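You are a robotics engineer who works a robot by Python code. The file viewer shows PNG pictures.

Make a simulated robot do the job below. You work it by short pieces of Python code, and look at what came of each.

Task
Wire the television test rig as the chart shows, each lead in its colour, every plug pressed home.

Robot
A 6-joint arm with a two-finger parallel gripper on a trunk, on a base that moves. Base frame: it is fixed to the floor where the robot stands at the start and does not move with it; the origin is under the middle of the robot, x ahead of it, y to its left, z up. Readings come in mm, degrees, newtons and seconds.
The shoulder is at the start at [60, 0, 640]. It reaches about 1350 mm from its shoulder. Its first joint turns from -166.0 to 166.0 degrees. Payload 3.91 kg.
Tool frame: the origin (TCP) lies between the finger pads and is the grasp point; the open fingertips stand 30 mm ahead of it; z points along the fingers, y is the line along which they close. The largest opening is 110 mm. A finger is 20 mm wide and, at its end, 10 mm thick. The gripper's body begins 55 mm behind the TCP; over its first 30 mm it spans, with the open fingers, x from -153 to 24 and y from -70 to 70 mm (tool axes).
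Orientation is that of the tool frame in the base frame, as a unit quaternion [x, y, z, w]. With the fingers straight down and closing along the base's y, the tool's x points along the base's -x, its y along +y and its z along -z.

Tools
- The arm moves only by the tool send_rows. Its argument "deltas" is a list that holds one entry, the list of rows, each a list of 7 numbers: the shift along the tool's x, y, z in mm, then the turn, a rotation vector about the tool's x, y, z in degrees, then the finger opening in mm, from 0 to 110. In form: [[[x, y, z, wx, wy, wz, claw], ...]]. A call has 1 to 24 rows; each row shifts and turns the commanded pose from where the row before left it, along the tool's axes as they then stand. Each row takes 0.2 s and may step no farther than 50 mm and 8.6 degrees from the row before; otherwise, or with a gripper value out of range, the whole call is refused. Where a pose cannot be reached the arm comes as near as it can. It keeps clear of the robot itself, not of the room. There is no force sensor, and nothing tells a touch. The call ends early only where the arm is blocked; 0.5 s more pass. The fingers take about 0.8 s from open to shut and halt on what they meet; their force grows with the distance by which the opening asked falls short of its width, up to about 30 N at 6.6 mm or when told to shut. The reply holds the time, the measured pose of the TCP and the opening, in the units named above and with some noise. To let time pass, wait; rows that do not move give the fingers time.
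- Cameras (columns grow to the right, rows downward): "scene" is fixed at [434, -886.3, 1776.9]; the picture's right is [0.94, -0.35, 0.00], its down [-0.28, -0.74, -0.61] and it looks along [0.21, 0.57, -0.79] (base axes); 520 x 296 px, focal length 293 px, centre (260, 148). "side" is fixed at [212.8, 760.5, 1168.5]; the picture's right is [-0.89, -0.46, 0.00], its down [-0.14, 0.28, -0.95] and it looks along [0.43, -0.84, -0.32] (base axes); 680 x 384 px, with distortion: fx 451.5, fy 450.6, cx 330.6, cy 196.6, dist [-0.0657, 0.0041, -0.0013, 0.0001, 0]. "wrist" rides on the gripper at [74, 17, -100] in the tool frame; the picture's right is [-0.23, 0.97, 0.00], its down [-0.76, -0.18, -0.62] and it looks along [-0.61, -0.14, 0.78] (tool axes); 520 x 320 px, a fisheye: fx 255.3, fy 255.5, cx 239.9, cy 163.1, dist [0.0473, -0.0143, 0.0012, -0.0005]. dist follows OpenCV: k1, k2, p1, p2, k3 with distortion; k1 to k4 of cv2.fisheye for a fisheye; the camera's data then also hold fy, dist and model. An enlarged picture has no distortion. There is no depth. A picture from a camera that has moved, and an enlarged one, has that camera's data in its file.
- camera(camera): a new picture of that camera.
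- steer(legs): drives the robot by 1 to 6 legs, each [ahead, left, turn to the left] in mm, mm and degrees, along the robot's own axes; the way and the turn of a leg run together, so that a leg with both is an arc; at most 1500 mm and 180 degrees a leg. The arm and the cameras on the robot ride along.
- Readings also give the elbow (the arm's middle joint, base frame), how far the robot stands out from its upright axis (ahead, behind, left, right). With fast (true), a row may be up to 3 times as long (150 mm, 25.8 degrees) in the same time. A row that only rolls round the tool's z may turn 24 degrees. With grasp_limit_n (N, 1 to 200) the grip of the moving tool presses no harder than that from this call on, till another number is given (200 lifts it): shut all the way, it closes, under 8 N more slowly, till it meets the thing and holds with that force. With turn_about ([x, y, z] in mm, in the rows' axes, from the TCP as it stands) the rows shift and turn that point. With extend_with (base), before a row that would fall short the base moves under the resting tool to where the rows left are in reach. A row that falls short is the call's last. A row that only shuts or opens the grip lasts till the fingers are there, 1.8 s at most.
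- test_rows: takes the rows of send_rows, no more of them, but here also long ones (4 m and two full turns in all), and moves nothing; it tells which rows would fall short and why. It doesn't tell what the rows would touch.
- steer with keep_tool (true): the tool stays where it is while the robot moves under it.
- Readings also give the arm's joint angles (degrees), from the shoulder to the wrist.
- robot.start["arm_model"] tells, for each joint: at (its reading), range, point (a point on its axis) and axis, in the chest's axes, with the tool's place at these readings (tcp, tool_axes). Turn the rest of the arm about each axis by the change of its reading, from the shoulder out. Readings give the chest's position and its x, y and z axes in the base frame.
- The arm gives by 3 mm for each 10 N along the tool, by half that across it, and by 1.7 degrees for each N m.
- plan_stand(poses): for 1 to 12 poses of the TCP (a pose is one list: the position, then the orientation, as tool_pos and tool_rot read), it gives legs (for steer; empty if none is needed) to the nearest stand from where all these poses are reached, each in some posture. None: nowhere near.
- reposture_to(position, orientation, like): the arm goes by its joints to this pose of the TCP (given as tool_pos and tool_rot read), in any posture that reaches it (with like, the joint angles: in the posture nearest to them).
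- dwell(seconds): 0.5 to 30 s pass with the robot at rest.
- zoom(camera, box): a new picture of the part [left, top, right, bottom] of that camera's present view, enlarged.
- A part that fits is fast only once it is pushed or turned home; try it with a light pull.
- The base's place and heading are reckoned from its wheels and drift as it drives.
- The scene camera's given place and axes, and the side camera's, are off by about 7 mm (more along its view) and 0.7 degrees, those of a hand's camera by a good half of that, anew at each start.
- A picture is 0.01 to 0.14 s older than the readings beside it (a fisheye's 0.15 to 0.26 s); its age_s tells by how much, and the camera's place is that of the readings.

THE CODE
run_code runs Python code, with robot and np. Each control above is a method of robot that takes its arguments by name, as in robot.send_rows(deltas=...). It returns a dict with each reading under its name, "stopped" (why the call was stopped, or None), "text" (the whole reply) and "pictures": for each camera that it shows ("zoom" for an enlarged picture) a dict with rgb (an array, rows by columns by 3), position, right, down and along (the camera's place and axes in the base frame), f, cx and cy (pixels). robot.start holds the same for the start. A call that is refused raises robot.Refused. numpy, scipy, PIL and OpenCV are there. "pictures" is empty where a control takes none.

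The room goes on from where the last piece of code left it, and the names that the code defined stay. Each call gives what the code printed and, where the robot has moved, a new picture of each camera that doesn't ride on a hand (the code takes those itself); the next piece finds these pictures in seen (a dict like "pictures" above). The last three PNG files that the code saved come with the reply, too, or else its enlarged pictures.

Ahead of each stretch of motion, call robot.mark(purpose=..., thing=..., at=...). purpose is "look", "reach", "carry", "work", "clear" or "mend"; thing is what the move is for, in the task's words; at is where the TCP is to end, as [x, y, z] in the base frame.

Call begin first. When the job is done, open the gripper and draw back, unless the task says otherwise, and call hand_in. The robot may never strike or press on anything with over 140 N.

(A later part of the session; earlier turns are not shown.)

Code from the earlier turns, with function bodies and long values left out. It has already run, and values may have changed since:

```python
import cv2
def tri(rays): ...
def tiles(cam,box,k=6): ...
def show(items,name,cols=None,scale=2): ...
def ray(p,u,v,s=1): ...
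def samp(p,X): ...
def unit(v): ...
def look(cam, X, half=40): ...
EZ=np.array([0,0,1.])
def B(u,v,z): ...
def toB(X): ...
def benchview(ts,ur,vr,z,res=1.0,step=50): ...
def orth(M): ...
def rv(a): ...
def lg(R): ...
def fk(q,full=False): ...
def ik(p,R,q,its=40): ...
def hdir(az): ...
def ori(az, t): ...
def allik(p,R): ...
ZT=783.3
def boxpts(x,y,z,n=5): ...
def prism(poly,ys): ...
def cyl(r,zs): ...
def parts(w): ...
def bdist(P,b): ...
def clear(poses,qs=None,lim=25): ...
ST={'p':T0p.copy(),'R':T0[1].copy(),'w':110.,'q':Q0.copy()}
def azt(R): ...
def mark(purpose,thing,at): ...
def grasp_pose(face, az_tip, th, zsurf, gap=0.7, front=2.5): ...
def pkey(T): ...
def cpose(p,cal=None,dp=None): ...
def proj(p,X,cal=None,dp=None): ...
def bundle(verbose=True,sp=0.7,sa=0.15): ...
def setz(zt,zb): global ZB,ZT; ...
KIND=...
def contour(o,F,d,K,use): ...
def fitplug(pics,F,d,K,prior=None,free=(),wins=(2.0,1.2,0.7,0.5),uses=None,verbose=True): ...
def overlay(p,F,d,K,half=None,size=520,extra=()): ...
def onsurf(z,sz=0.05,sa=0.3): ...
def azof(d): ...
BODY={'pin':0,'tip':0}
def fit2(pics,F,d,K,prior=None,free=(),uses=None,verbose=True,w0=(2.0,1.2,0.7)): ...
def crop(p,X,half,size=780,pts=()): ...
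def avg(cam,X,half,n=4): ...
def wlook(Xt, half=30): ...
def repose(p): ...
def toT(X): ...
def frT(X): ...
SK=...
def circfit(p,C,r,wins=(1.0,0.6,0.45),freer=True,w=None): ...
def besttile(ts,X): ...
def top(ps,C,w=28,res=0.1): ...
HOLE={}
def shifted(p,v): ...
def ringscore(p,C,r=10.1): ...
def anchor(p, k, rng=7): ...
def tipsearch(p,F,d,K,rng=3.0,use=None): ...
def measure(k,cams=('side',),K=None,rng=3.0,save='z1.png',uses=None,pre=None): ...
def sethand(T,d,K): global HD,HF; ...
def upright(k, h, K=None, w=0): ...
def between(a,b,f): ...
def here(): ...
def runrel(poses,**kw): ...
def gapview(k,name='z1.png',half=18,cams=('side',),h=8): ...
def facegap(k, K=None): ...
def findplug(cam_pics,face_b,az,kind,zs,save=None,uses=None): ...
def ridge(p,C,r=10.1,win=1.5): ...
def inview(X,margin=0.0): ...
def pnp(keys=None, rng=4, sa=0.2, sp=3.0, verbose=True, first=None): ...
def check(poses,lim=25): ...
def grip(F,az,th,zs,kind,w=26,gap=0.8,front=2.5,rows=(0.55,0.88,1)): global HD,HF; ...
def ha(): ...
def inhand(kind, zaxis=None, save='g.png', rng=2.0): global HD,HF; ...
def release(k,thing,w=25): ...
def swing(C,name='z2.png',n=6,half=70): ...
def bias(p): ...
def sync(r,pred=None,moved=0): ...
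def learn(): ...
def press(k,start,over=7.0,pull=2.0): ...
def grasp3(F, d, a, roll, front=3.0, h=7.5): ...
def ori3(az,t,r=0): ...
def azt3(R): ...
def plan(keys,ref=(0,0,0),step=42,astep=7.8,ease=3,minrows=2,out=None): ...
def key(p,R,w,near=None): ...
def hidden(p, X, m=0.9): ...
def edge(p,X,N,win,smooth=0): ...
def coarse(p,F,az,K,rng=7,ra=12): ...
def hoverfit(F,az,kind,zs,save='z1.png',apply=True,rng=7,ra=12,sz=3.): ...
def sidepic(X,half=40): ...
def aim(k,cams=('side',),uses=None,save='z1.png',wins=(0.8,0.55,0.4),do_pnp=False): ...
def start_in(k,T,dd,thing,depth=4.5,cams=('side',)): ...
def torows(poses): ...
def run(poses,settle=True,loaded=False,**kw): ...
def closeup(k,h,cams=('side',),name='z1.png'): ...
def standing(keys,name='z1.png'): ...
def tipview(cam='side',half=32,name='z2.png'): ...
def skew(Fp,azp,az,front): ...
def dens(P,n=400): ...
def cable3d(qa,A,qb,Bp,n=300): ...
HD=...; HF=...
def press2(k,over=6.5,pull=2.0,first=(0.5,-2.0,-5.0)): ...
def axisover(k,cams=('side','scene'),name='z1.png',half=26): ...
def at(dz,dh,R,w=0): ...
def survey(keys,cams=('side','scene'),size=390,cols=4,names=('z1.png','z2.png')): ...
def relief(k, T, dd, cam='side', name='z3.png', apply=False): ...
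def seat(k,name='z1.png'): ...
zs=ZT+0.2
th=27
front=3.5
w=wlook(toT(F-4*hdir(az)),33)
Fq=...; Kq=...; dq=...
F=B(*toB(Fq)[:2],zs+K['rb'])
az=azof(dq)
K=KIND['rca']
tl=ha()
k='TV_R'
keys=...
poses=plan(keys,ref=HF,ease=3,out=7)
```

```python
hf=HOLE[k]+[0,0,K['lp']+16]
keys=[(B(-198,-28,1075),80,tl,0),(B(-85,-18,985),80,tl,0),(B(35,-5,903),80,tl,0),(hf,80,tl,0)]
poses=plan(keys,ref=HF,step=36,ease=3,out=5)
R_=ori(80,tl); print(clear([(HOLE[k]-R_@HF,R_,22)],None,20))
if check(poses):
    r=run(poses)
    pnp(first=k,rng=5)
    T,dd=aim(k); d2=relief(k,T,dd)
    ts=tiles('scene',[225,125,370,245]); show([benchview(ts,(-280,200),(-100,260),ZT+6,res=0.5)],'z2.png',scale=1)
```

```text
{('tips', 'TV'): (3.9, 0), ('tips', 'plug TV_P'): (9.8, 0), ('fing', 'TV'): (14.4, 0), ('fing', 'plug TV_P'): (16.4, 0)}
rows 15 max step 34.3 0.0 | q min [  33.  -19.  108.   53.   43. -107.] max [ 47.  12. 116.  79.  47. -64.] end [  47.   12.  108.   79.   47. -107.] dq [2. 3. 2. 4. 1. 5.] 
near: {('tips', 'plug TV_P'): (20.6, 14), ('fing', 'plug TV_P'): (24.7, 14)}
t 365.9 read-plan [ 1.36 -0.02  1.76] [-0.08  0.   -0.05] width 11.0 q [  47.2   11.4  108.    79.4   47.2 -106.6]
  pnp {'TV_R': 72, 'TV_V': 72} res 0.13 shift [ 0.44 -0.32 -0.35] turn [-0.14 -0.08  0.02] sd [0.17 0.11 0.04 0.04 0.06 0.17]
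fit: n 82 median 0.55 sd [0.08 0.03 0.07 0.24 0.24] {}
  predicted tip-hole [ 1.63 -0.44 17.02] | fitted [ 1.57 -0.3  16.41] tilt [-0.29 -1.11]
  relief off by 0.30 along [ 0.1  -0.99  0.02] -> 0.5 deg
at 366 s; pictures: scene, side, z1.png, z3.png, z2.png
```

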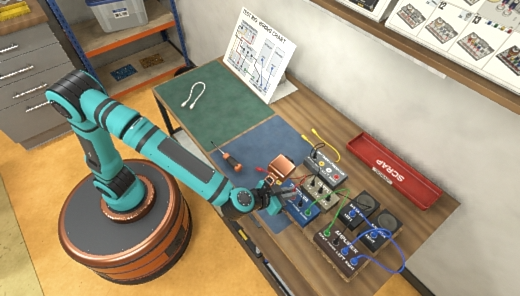

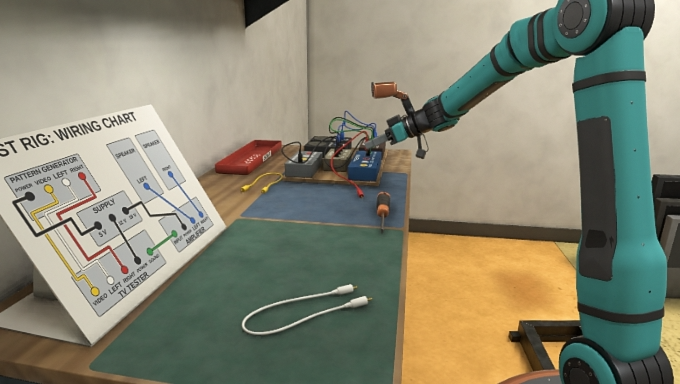

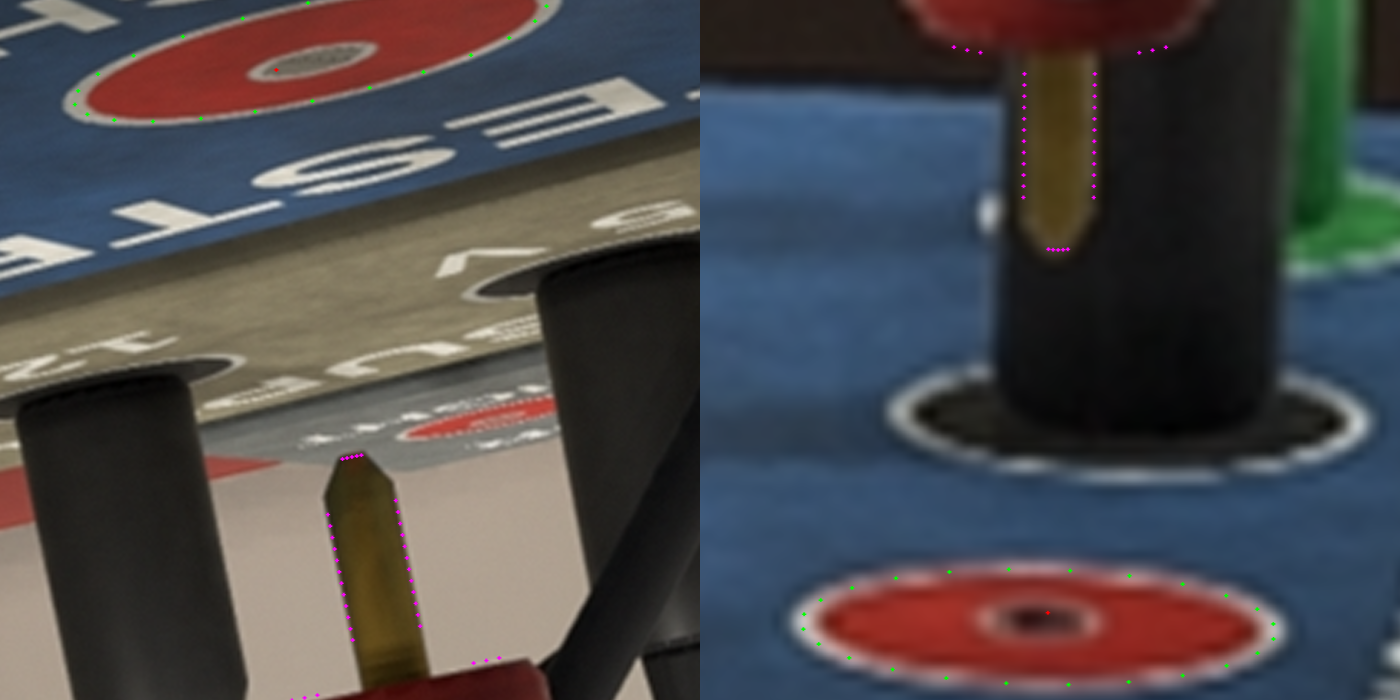

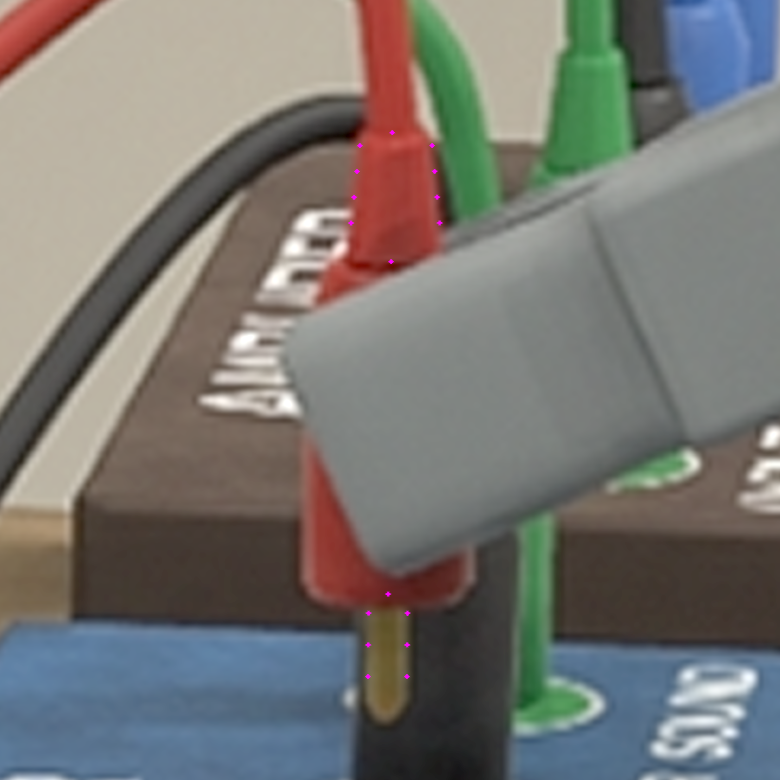

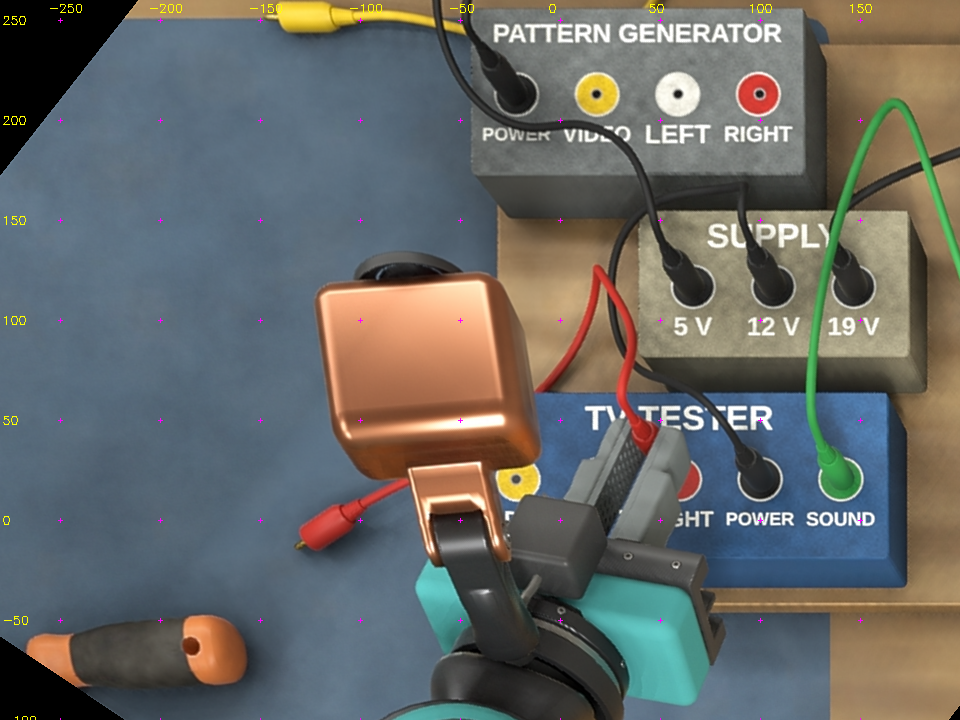

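```python
learn()
def near_in(k,T,d2,thing,hs=(8.5,4.5,2.5),cams=('side',)):
    K_=KIND[SK[k]]; y=ST['R'][:,1]; d2=unit(d2-(d2@y)*y); sethand(T,d2,K_); print('plug angle',ha())
    mark('work',thing,upright(k,-K_['lp'])[0])
    poses=[upright(k,h) for h in hs]
    if check(poses,6):
        r=runrel(poses); closeup(k,hs[-1],cams=cams)
T=T+0.3*dd; KIND['rca']['lp']=9.8; KIND['rca']['rp']=1.55
near_in(k,T,d2,'red lead (TV tester right)',hs=(10,5,2.5))
```

```text
bias [ 2.1  1.2 -1. ]
plug angle 63.55985587071968
rows 3 max step 6.6 0.7 | q min [  47.   12.  109.   81.   47. -109.] max [  47.   12.  109.   82.   47. -108.] end [  47.   12.  109.   82.   47. -109.] dq [0. 0. 1. 2. 0. 2.] 
near: {}
t 367.4 read-plan [-0.35  0.47 -0.01] [ 0.17 -0.09  0.03] width 11.0 q [  47.2   11.9  109.2   81.7   47.2 -109.1]
at 368 s; pictures: scene, side, z1.png
```

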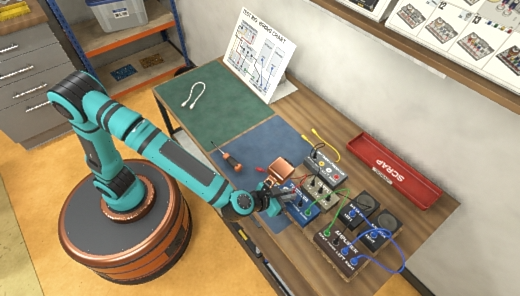

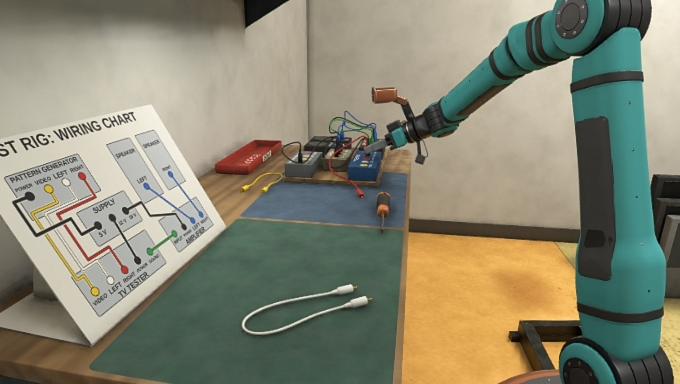

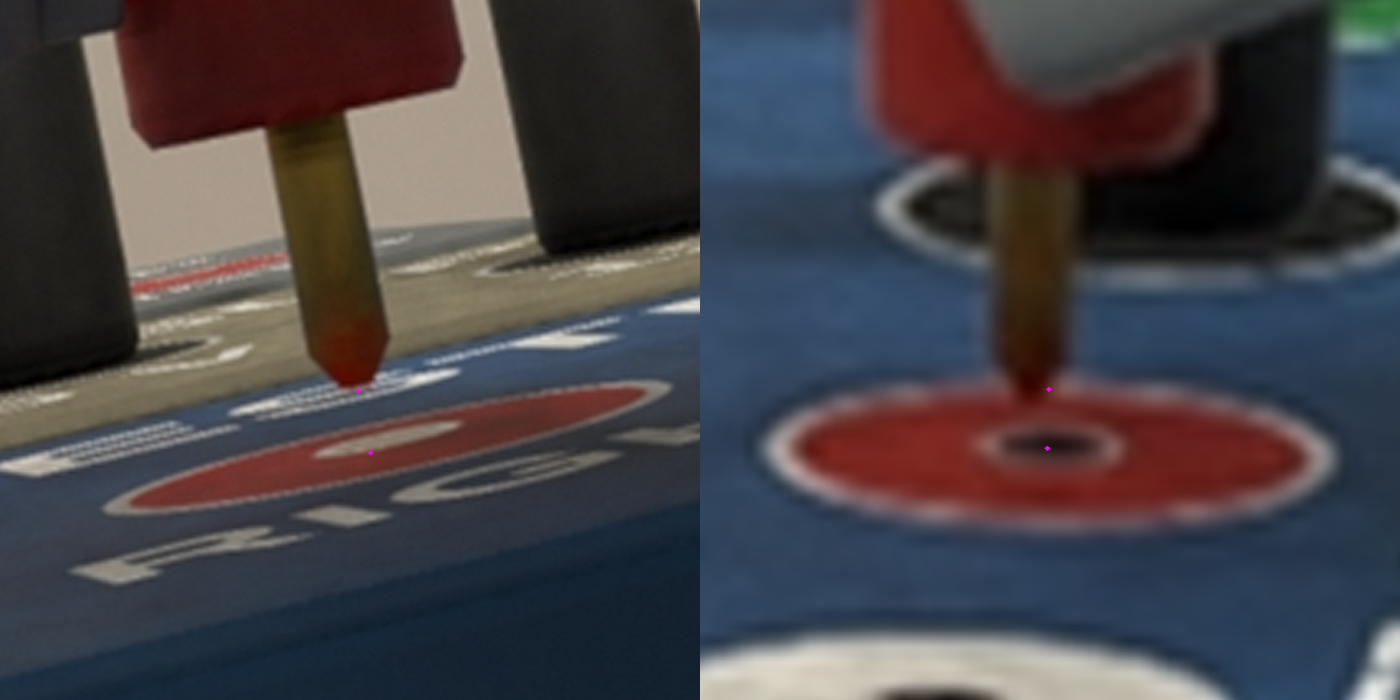

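```python
ST['p']=ST['p']-0.7*hdir(-10)+0.65*hdir(80)+[0,0,-0.3]
r=runrel([upright(k,h) for h in (1.8,0.3,-2.0,-4.0)])
gapview(k,half=13,h=5); facegap(k)
```

```text
t 369.4 read-plan [-0.35  0.09  0.21] [ 0.2  -0.13  0.05] width 11.0 q [  47.2   12.3  109.4   82.2   47.3 -110. ]
  slip along plug [-0.3 -0.3 -0.3 -0.3 -0.3 -0.3]
at 369 s; pictures: scene, side, z1.png
```

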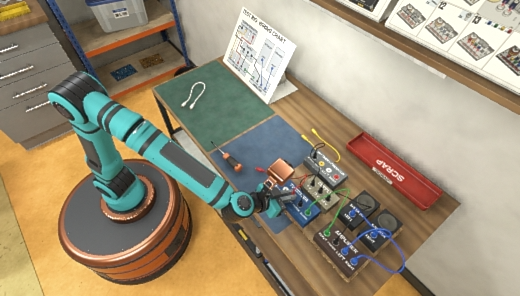

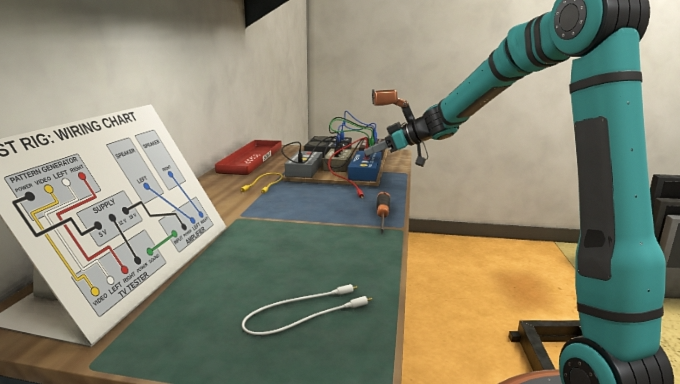

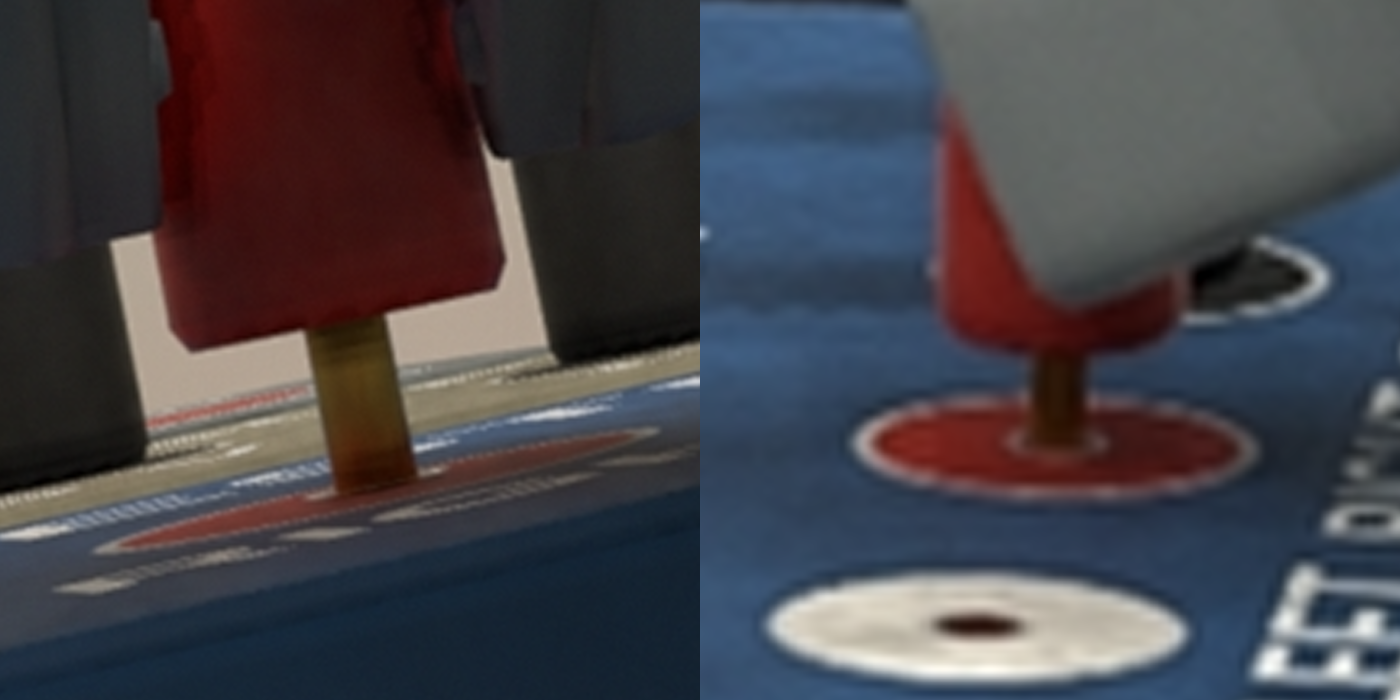

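```python
r=press(k,-4.0,over=6.5)
seat(k)
X=B(-118,-4,ZT+7); pics=[look('scene',X,40),sidepic(X,40)]
Fp,d_=findplug(pics,(-127,-9),212,'rca',ZT+0.2,save='z2.png')
def pair(X,half,name='z3.png'):
    qa,ia=crop(look('scene',X,half),X,half,780); qb,ib=crop(sidepic(X,half),X,half,780)
    for im in (ia,ib):
        for x in range(0,780,100):
            cv2.putText(im,str(x),(x,12),0,0.4,(255,255,0),1); cv2.putText(im,str(x),(0,x+4),0,0.4,(255,255,0),1)
            for y in range(0,780,100): cv2.drawMarker(im,(x,y),(255,0,255),cv2.MARKER_CROSS,5,1)
    show([ia,ib],name,scale=1); return qa,qb
qa,qb=pair(B(-10,120,850),170)
```

```text
t 370.4 read-plan [-0.28 -1.26  7.07] [ 0.2  -0.87  0.14] width 11.0 q [  47.3   12.7  110.    83.9   47.4 -111.9]
t 371.6 read-plan [ 0.7  -0.92 -1.43] [0.27 0.21 0.08] width 11.0 q [  47.2   12.5  109.7   82.3   47.1 -110.3]
fit: n 82 median 0.99 sd [0.17 0.17 0.08 0.38 0.37] {}
plug at [-125.01  -10.97  788.86] az -140.9 pitch 10.3
at 372 s; pictures: scene, side, z1.png, z2.png, z3.png
```

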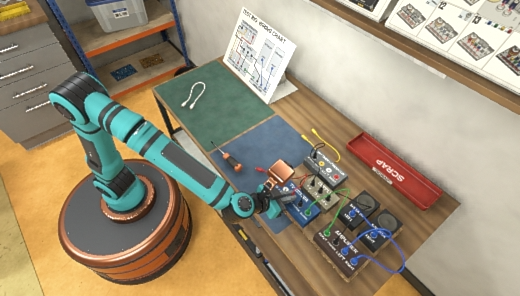

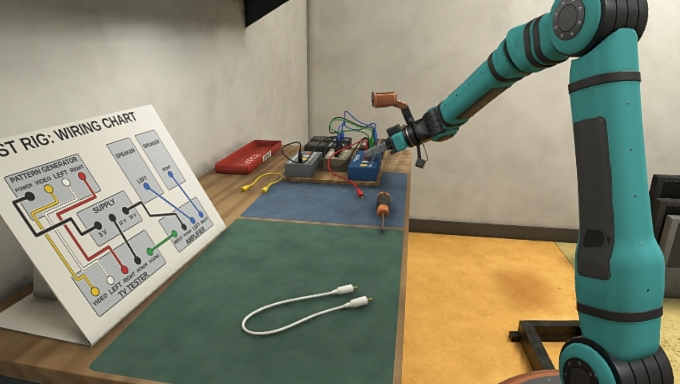

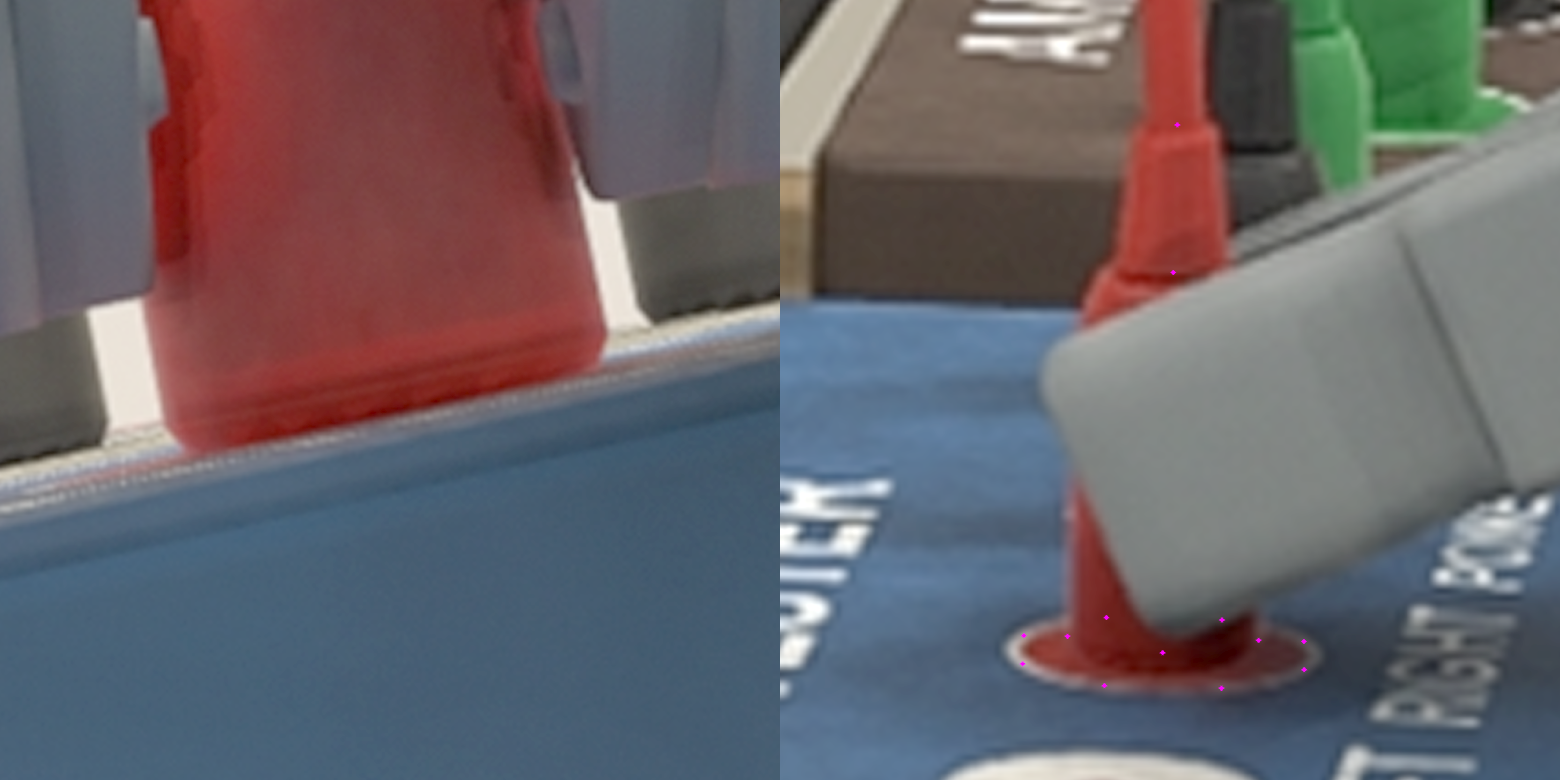

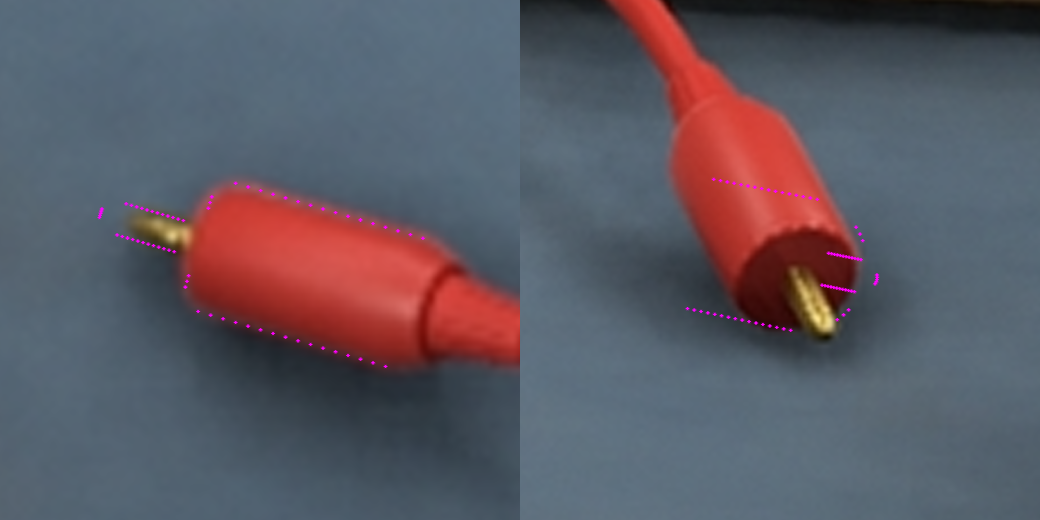

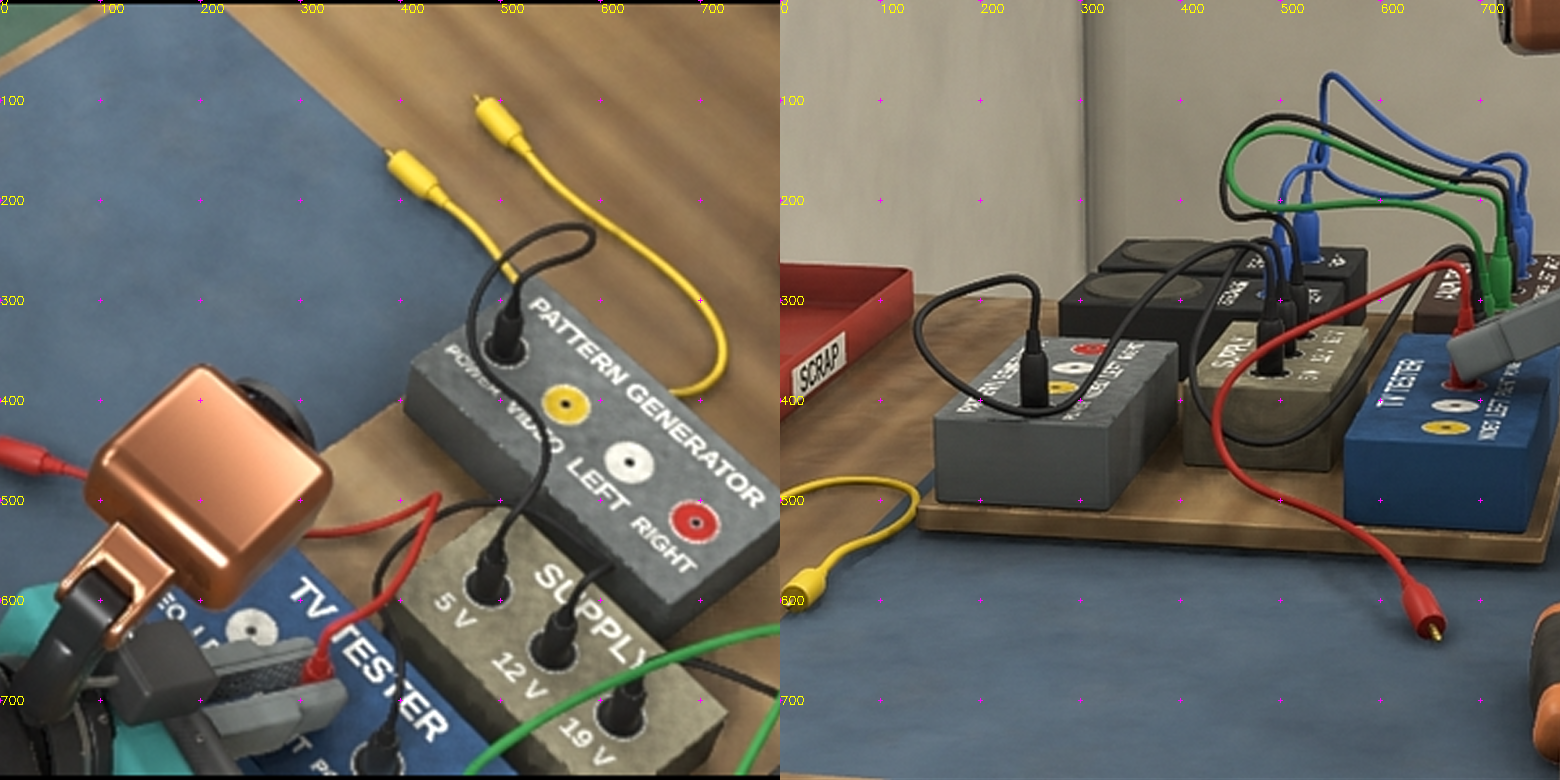

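```python
qa,qb=pair(B(-112,-2,ZT+12),35,'z1.png')
```

```text
at 372 s; pictures: z1.png
```

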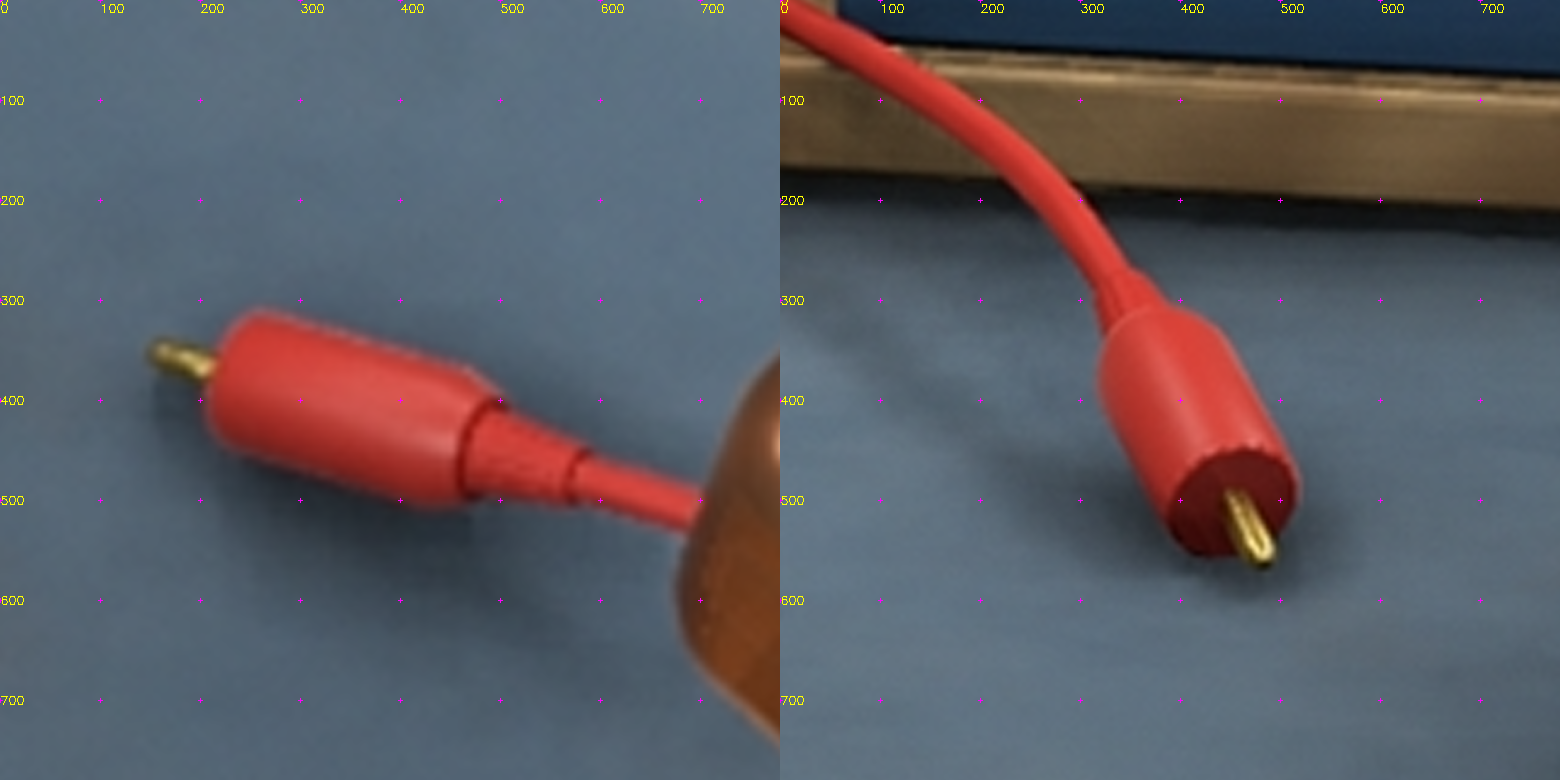

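```python
Tt,e1=tri([ray(qa,148,350),ray(qb,486,562)]); Re,e2=tri([ray(qa,585,479),ray(qb,341,287)])
d=unit(Tt-Re); print(toB(Tt),toB(Re),e1,e2,np.linalg.norm(Tt-Re),azof(d),np.degrees(np.arcsin(d[2])))
X=B(-118,-4,ZT+9); pics=[look('scene',X,40),sidepic(X,40)]
Fp,dp_,_=fitplug(pics,Tt-9.8*d,d,K,None,wins=(1.2,0.8,0.6),uses=[BODY]*2)
print(toB(Fp),azof(dp_),np.degrees(np.arcsin(dp_[2]))); show([overlay(p,Fp,dp_,K) for p in pics],'z2.png',scale=1)
qa,qb=pair(B(-10,120,850),170)
A=[(50,463),(90,474),(200,510),(310,535),(380,525),(420,505),(438,497),(428,530),(405,570),(375,600),(335,622),(320,650)]
Bp=[(625,570),(590,535),(540,510),(480,488),(445,455),(437,420),(450,385),(500,340),(570,305),(630,275),(672,265),(688,310)]
CRED=cable3d(qa,A,qb,Bp); print(np.round(CRED[::22]))
A=[(513,300),(525,275),(570,255),(592,238),(570,227),(520,243),(482,285),(471,335),(490,378),(530,410),(546,455),(535,495),(505,525),(493,555)]
Bp=[(256,325),(250,287),(225,277),(170,290),(140,315),(142,350),(185,392),(250,412),(305,392),(345,330),(395,275),(445,245),(482,255),(490,300)]
CB3=cable3d(qa,A,qb,Bp); print(np.round(CB3[::20]))
```

```text
[-133.36  -13.29  785.12] [-92.27   4.81 796.51] [0.047960388626507935, 0.04796038862655468] [0.10148424097732218, 0.10148424097761935] 46.322698773762355 -156.23954856841394 -14.235030977796072
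fit: n 81 median 0.54 sd [0.13 0.17 0.11 0.27 0.44] {}
[-124.37   -9.33  787.19] -156.21275082598612 -14.712768708194956
[[-97.   3. 801.]
 [-80.  11. 801.]
 [-62.  21. 802.]
 [-45.  31. 802.]
 [-28.  42. 801.]
 [-12.  53. 800.]
 [  2.  67. 799.]
 [ 14.  82. 800.]
 [ 23.  98. 807.]
 [ 31. 107. 823.]
 [ 41. 103. 840.]
 [ 50.  90. 853.]
 [ 59.  75. 863.]
 [ 67.  58. 871.]
 [ 73.  41. 879.]
 [ 77.  24. 888.]
 [ 76.   5. 891.]]
[[ -1. 181. 874.]
 [ -0. 186. 892.]
 [  5. 201. 894.]
 [  3. 220. 888.]
 [ -6. 233. 876.]
 [-23. 228. 866.]
 [-30. 216. 856.]
 [-31. 202. 848.]
 [-25. 187. 841.]
 [-12. 172. 840.]
 [  6. 164. 841.]
 [ 22. 167. 838.]
 [ 37. 165. 840.]
 [ 43. 155. 857.]
 [ 52. 145. 872.]
 [ 65. 132. 885.]
 [ 78. 117. 895.]
 [ 85. 102. 895.]
 [ 83.  91. 883.]]
at 372 s; pictures: z2.png, z3.png
```

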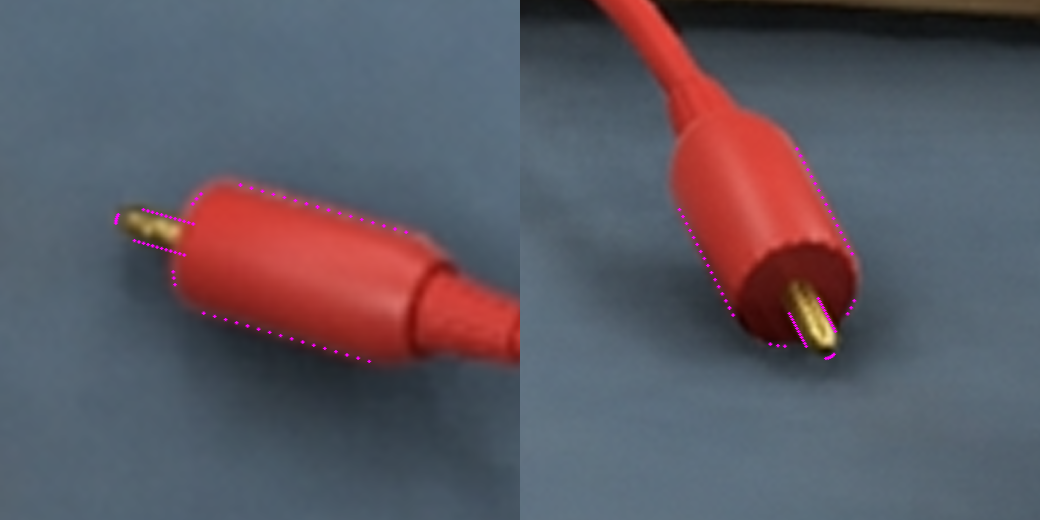

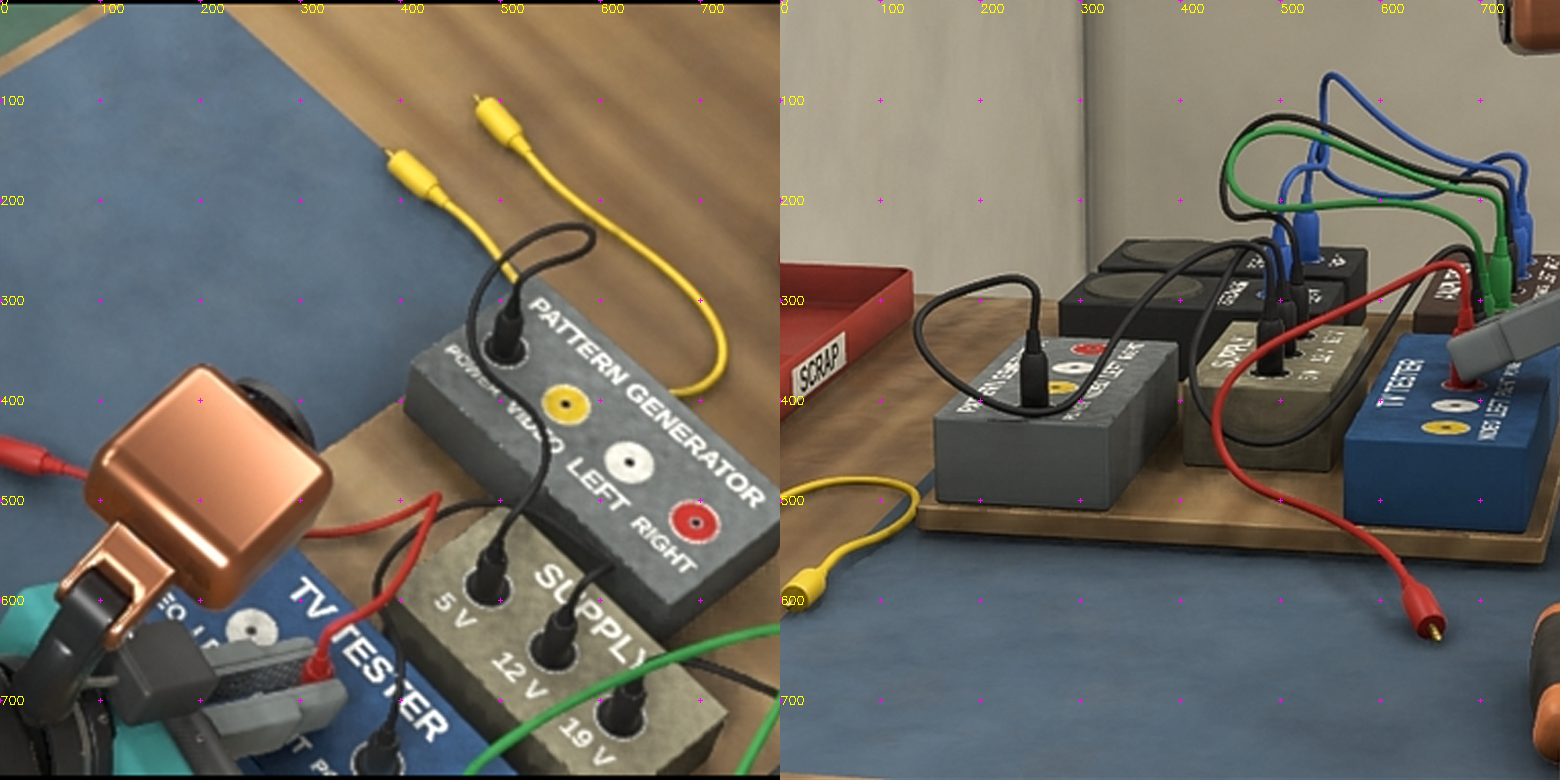

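```python
Fp=B(-124.4,-9.3,787.5); 
pg,Rg=grasp3(Fp,dp_,63,0,front=3.5,h=7.5); print(toB(pg),azt3(Rg),clear([(pg,Rg,24)],None,30))
HFx=Rg.T@(Fp-pg); print(HFx)
for kk,azs in (('PG_R',(-40,-50,-60)),('PG_L',(-45,-55,-65,-75)),('PG_V',(-55,-65,-75,65))):
    for a in azs:
        R_=ori(a,63); p_=HOLE[kk]-R_@HFx; s=allik(p_,R_); q=[np.array(x[0],float) for x in s if x[0][4]>0]
        print(kk,a,[x for x in s if x[0][4]>0],clear([(p_,R_,22)],q[:1] or None,30))
```

```text
[-106.89   -1.58  817.1 ] (np.float64(23.78724917401387), np.float64(-12.287231291805053), np.float64(-0.0)) {('tips', 'table'): (4.2, 0), ('orange', 'TV'): (6.8, 0), ('orange', 'SUP'): (16.4, 0)}
[12.4  0.  33. ]
PG_R -40 [([15, 41, 65, -62, 90, 108], 'ok')] {('tips', 'PG'): (3.5, 0), ('fing', 'PG'): (14.0, 0), ('rail', 'PG'): (29.2, 0), ('rail', 'plug PG_P'): (11.6, 0)}
PG_R -50 [([16, 45, 58, -60, 99, 109], 'ok')] {('tips', 'PG'): (3.5, 0), ('fing', 'PG'): (14.0, 0), ('rail', 'PG'): (29.2, 0), ('rail', 'plug PG_P'): (25.7, 0), ('cam', 'tray'): (18.0, 0)}
PG_R -60 [([17, 49, 49, -57, 109, 111], 'ok')] {('tips', 'PG'): (3.5, 0), ('fing', 'PG'): (14.0, 0), ('rail', 'PG'): (29.8, 0), ('cam', 'tray'): (7.2, 0)}
PG_L -45 [([14, 40, 66, -60, 95, 111], 'ok')] {('tips', 'PG'): (3.5, 0), ('fing', 'PG'): (14.0, 0), ('fing', 'plug PG_P'): (16.7, 0), ('rail', 'PG'): (29.2, 0), ('rail', 'plug PG_P'): (8.0, 0)}
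PG_L -55 [([14, 44, 58, -57, 105, 113], 'ok')] {('tips', 'PG'): (3.5, 0), ('fing', 'PG'): (14.0, 0), ('fing', 'plug PG_P'): (25.1, 0), ('rail', 'PG'): (29.2, 0), ('rail', 'plug PG_P'): (20.1, 0), ('cam', 'tray'): (17.6, 0)}
PG_L -65 [([15, 49, 51, -55, 114, 115], 'ok')] {('tips', 'PG'): (3.5, 0), ('fing', 'PG'): (14.0, 0), ('cam', 'tray'): (5.1, 0)}
PG_L -75 [([16, 53, 42, -53, 123, 117], 'LIM')] {('tips', 'PG'): (3.5, 0), ('fing', 'PG'): (14.0, 0), ('cam', 'tray'): (4.9, 0)}
PG_V -55 [([12, 42, 63, -56, 105, 116], 'ok')] {('tips', 'PG'): (3.5, 0), ('tips', 'plug PG_P'): (1.6, 0), ('fing', 'PG'): (14.0, 0), ('fing', 'plug PG_P'): (-4.1, 0)}
PG_V -65 [([13, 46, 56, -53, 114, 118], 'ok')] {('tips', 'PG'): (3.5, 0), ('tips', 'plug PG_P'): (4.5, 0), ('fing', 'PG'): (14.0, 0), ('fing', 'plug PG_P'): (-1.1, 0), ('cam', 'tray'): (22.8, 0)}
PG_V -75 [([15, 50, 48, -50, 123, 121], 'LIM')] {('tips', 'PG'): (3.5, 0), ('tips', 'plug PG_P'): (7.2, 0), ('fing', 'PG'): (14.0, 0), ('fing', 'plug PG_P'): (0.9, 0), ('cam', 'tray'): (4.9, 0)}
PG_V 65 [([29, 16, 104, 96, 19, -107], 'ok')] {('tips', 'PG'): (3.5, 0), ('tips', 'plug PG_P'): (4.4, 0), ('fing', 'SUP'): (25.1, 0), ('fing', 'PG'): (14.0, 0), ('fing', 'plug PG_P'): (-1.1, 0), ('rail', 'SUP'): (29.9, 0), ('rail', 'plug S5'): (21.1, 0), ('cam', 'TV'): (11.3, 0)}
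at 372 s; pictures: none, as the robot has not moved
```

```python
a_,t_,_=azt3(Rg)
k0=release('TV_R','red lead (TV tester right)',w=21)
keys=[k0,(B(15,-55,935),74,50,28),(B(-70,-30,940),50,20,34),(pg+[0,0,75],27,-7,34),(pg+[0,0,24],a_,t_,34)]
poses=plan(keys,ease=3,out=4)
if check(poses):
    mark('reach','red lead, loose plug (for pattern generator right)',pg)
    r=run(poses)
    X=Fp-8*dp_; pics=[look('scene',X,40),sidepic(X,40)]
    Fq,dq,_=fitplug(pics,Fp,dp_,K,None,wins=(1.2,0.8,0.6),uses=[BODY]*2); print('fixed',toB(Fq),azof(dq),np.degrees(np.arcsin(dq[2])))
    w=wlook(toT(Fp-4*dp_),33); F0=Fq.copy(); d0=dq.copy()
    Fw,dw,_=fitplug([w],Fq,dq,K,lambda F_,d_:np.r_[(F_-F0)[2]/0.3,np.degrees(d_-d0)/0.7],wins=(3.0,1.8,0.9,0.5),uses=[BODY]); print('wrist',toB(Fw),azof(dw),np.degrees(np.arcsin(dw[2])))
    show([overlay(w,Fw,dw,K)]+[overlay(p,Fq,dq,K) for p in pics],'z1.png',scale=1); tipview()
```

```text
t 372.9 read-plan [0.21 0.84 1.37] [ 0.14 -0.16  0.15] width 20.8 q [  47.2   12.5  109.7   82.8   47.2 -110.9]
rows 17 max step 38.9 7.3 | q min [  26.   -0.   97.   -1.   41. -110.] max [ 49.  13. 110.  82.  80.  21.] end [27. 13. 99.  5. 79. 21.] dq [ 3.  4.  2. 13.  6. 16.] 
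near: {('tips', 'TV'): (11.3, 0), ('tips', 'plug TV_P'): (11.0, 0), ('tips', 'plug TV_R'): (3.0, 0), ('fing', 'TV'): (21.6, 0), ('fing', 'plug TV_R'): (21.2, 0), ('orange', 'plug TV_R'): (15.3, 16)}
t 377.3 read-plan [0.36 0.55 2.14] [ 0.13 -0.18  0.21] width 34.0 q [26.8 13.1 98.8  4.9 79.2 20.9]
fit: n 50 median 0.54 sd [0.29 0.76 0.39 0.32 2.01] {}
fixed [-120.95   -9.28  785.99] -150.48278660245623 -21.717823485380514
fit: n 47 median 0.52 sd [0.05 0.08 0.2  0.28 0.49] {}
wrist [-124.98   -9.62  786.77] -155.28039686029496 -22.36792536990357
at 377 s; pictures: scene, side, z1.png, z2.png
```

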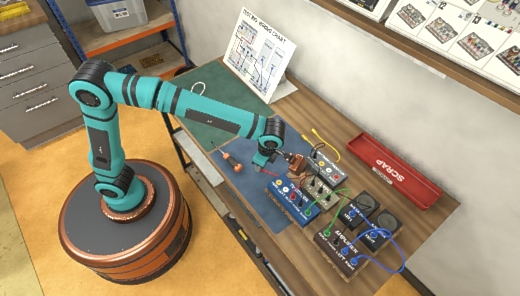

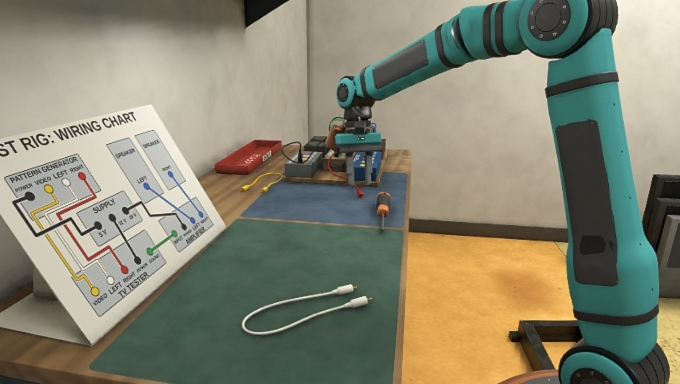

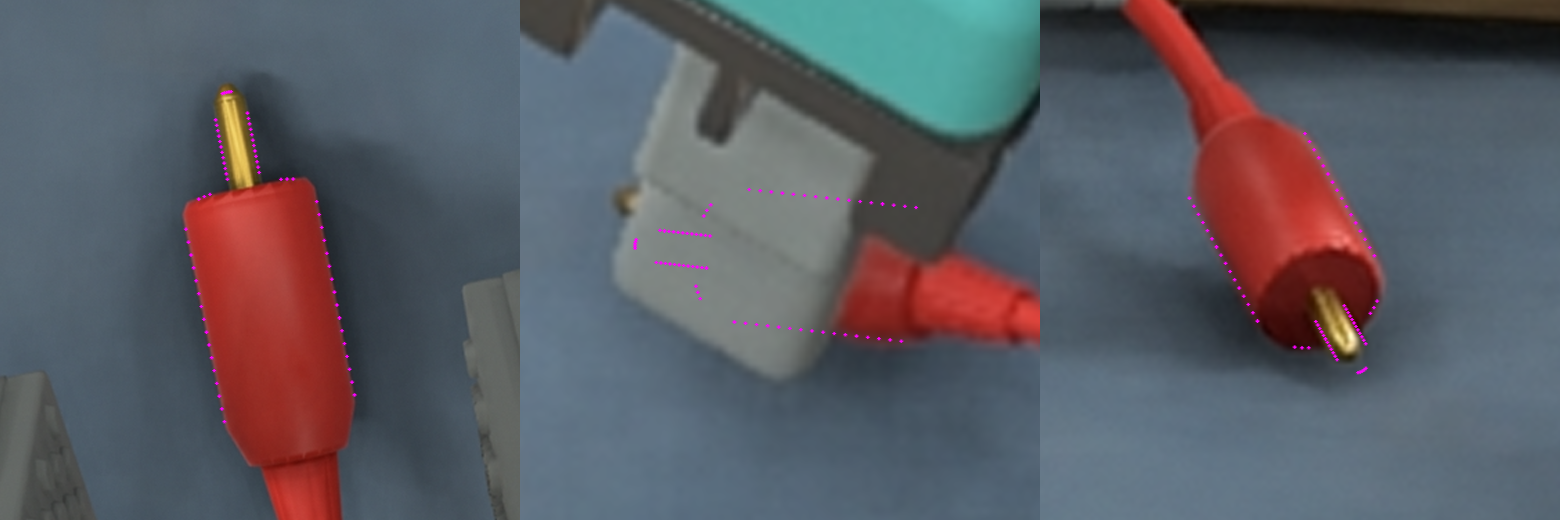

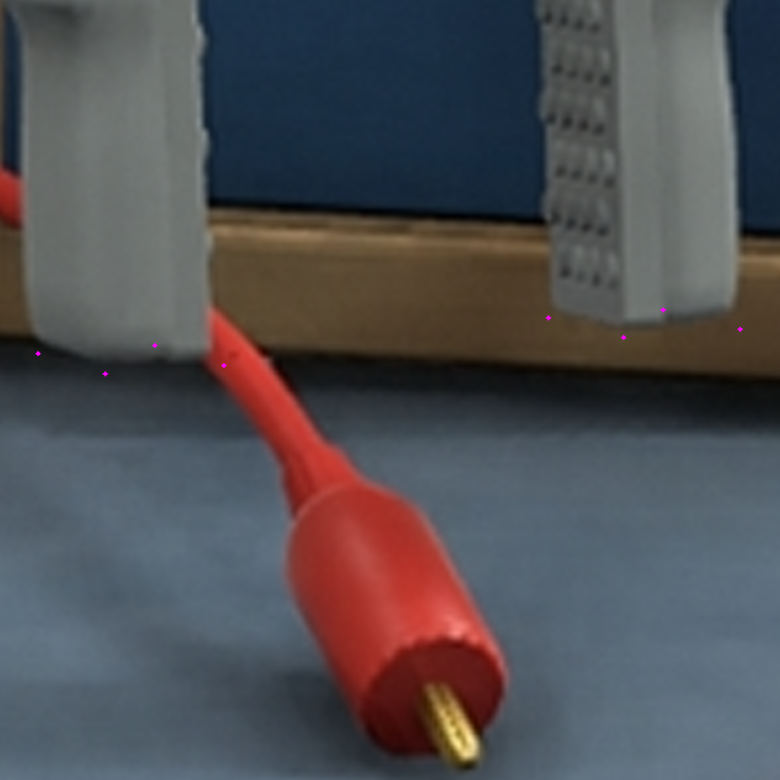

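```python
ST['p']=ST['p']+[0,0,1.0]
dpl=np.cos(np.radians(14.5))*hdir(204.2)-np.sin(np.radians(14.5))*EZ; Fp=B(-125.2,-9.75,787.7)
pg,Rg=grasp3(Fp,dpl,63,0,front=3.5,h=7.5)
def grip3(pg,Rg,Fp,dpl,w=24,rows=(0.55,0.88,1)):
    global HF,HD
    e=(pg,Rg,w); h=here(); poses=[]
    for f in rows:
        m=between(h,e,min(1,f*1.5)); poses.append((np.r_[m[0][:2],h[0][2]+f*(pg[2]-h[0][2])],m[1],m[2]))
    poses.append((pg,Rg,0))
    if not check(poses,8): raise SystemExit
    r=runrel(poses); HF=toT(Fp); HF[1]=0; HD=ST['R'].T@dpl; print(HF,ha())
grip3(pg,Rg,Fp,dpl)
inhand('rca'); 
c=frT(HF); p=sidepic(c,40); show([overlay(p,frT(HF),ST['R']@HD,K)],'z2.png',scale=1)
```

```text
rows 4 max step 14.8 0.3 | q min [ 27.  14. 100.   5.  77.  21.] max [ 27.  14. 101.   5.  78.  21.] end [ 27.  14. 101.   5.  77.  21.] dq [0. 0. 1. 0. 1. 0.] 
near: {('tips', 'table'): (4.3, 3), ('orange', 'TV'): (6.5, 2)}
t 379.3 read-plan [ 0.04 -0.46 -0.35] [ 0.07 -0.21 -0.22] width 11.2 q [ 26.9  13.9 100.7   5.   76.7  20.6]
[12.4  0.  33. ] 63.0
  in hand [12.9  -0.   33.25] rim [0.67 0.66 0.63 0.48 0.47 0.45]
at 379 s; pictures: scene, side, g.png, z2.png
```

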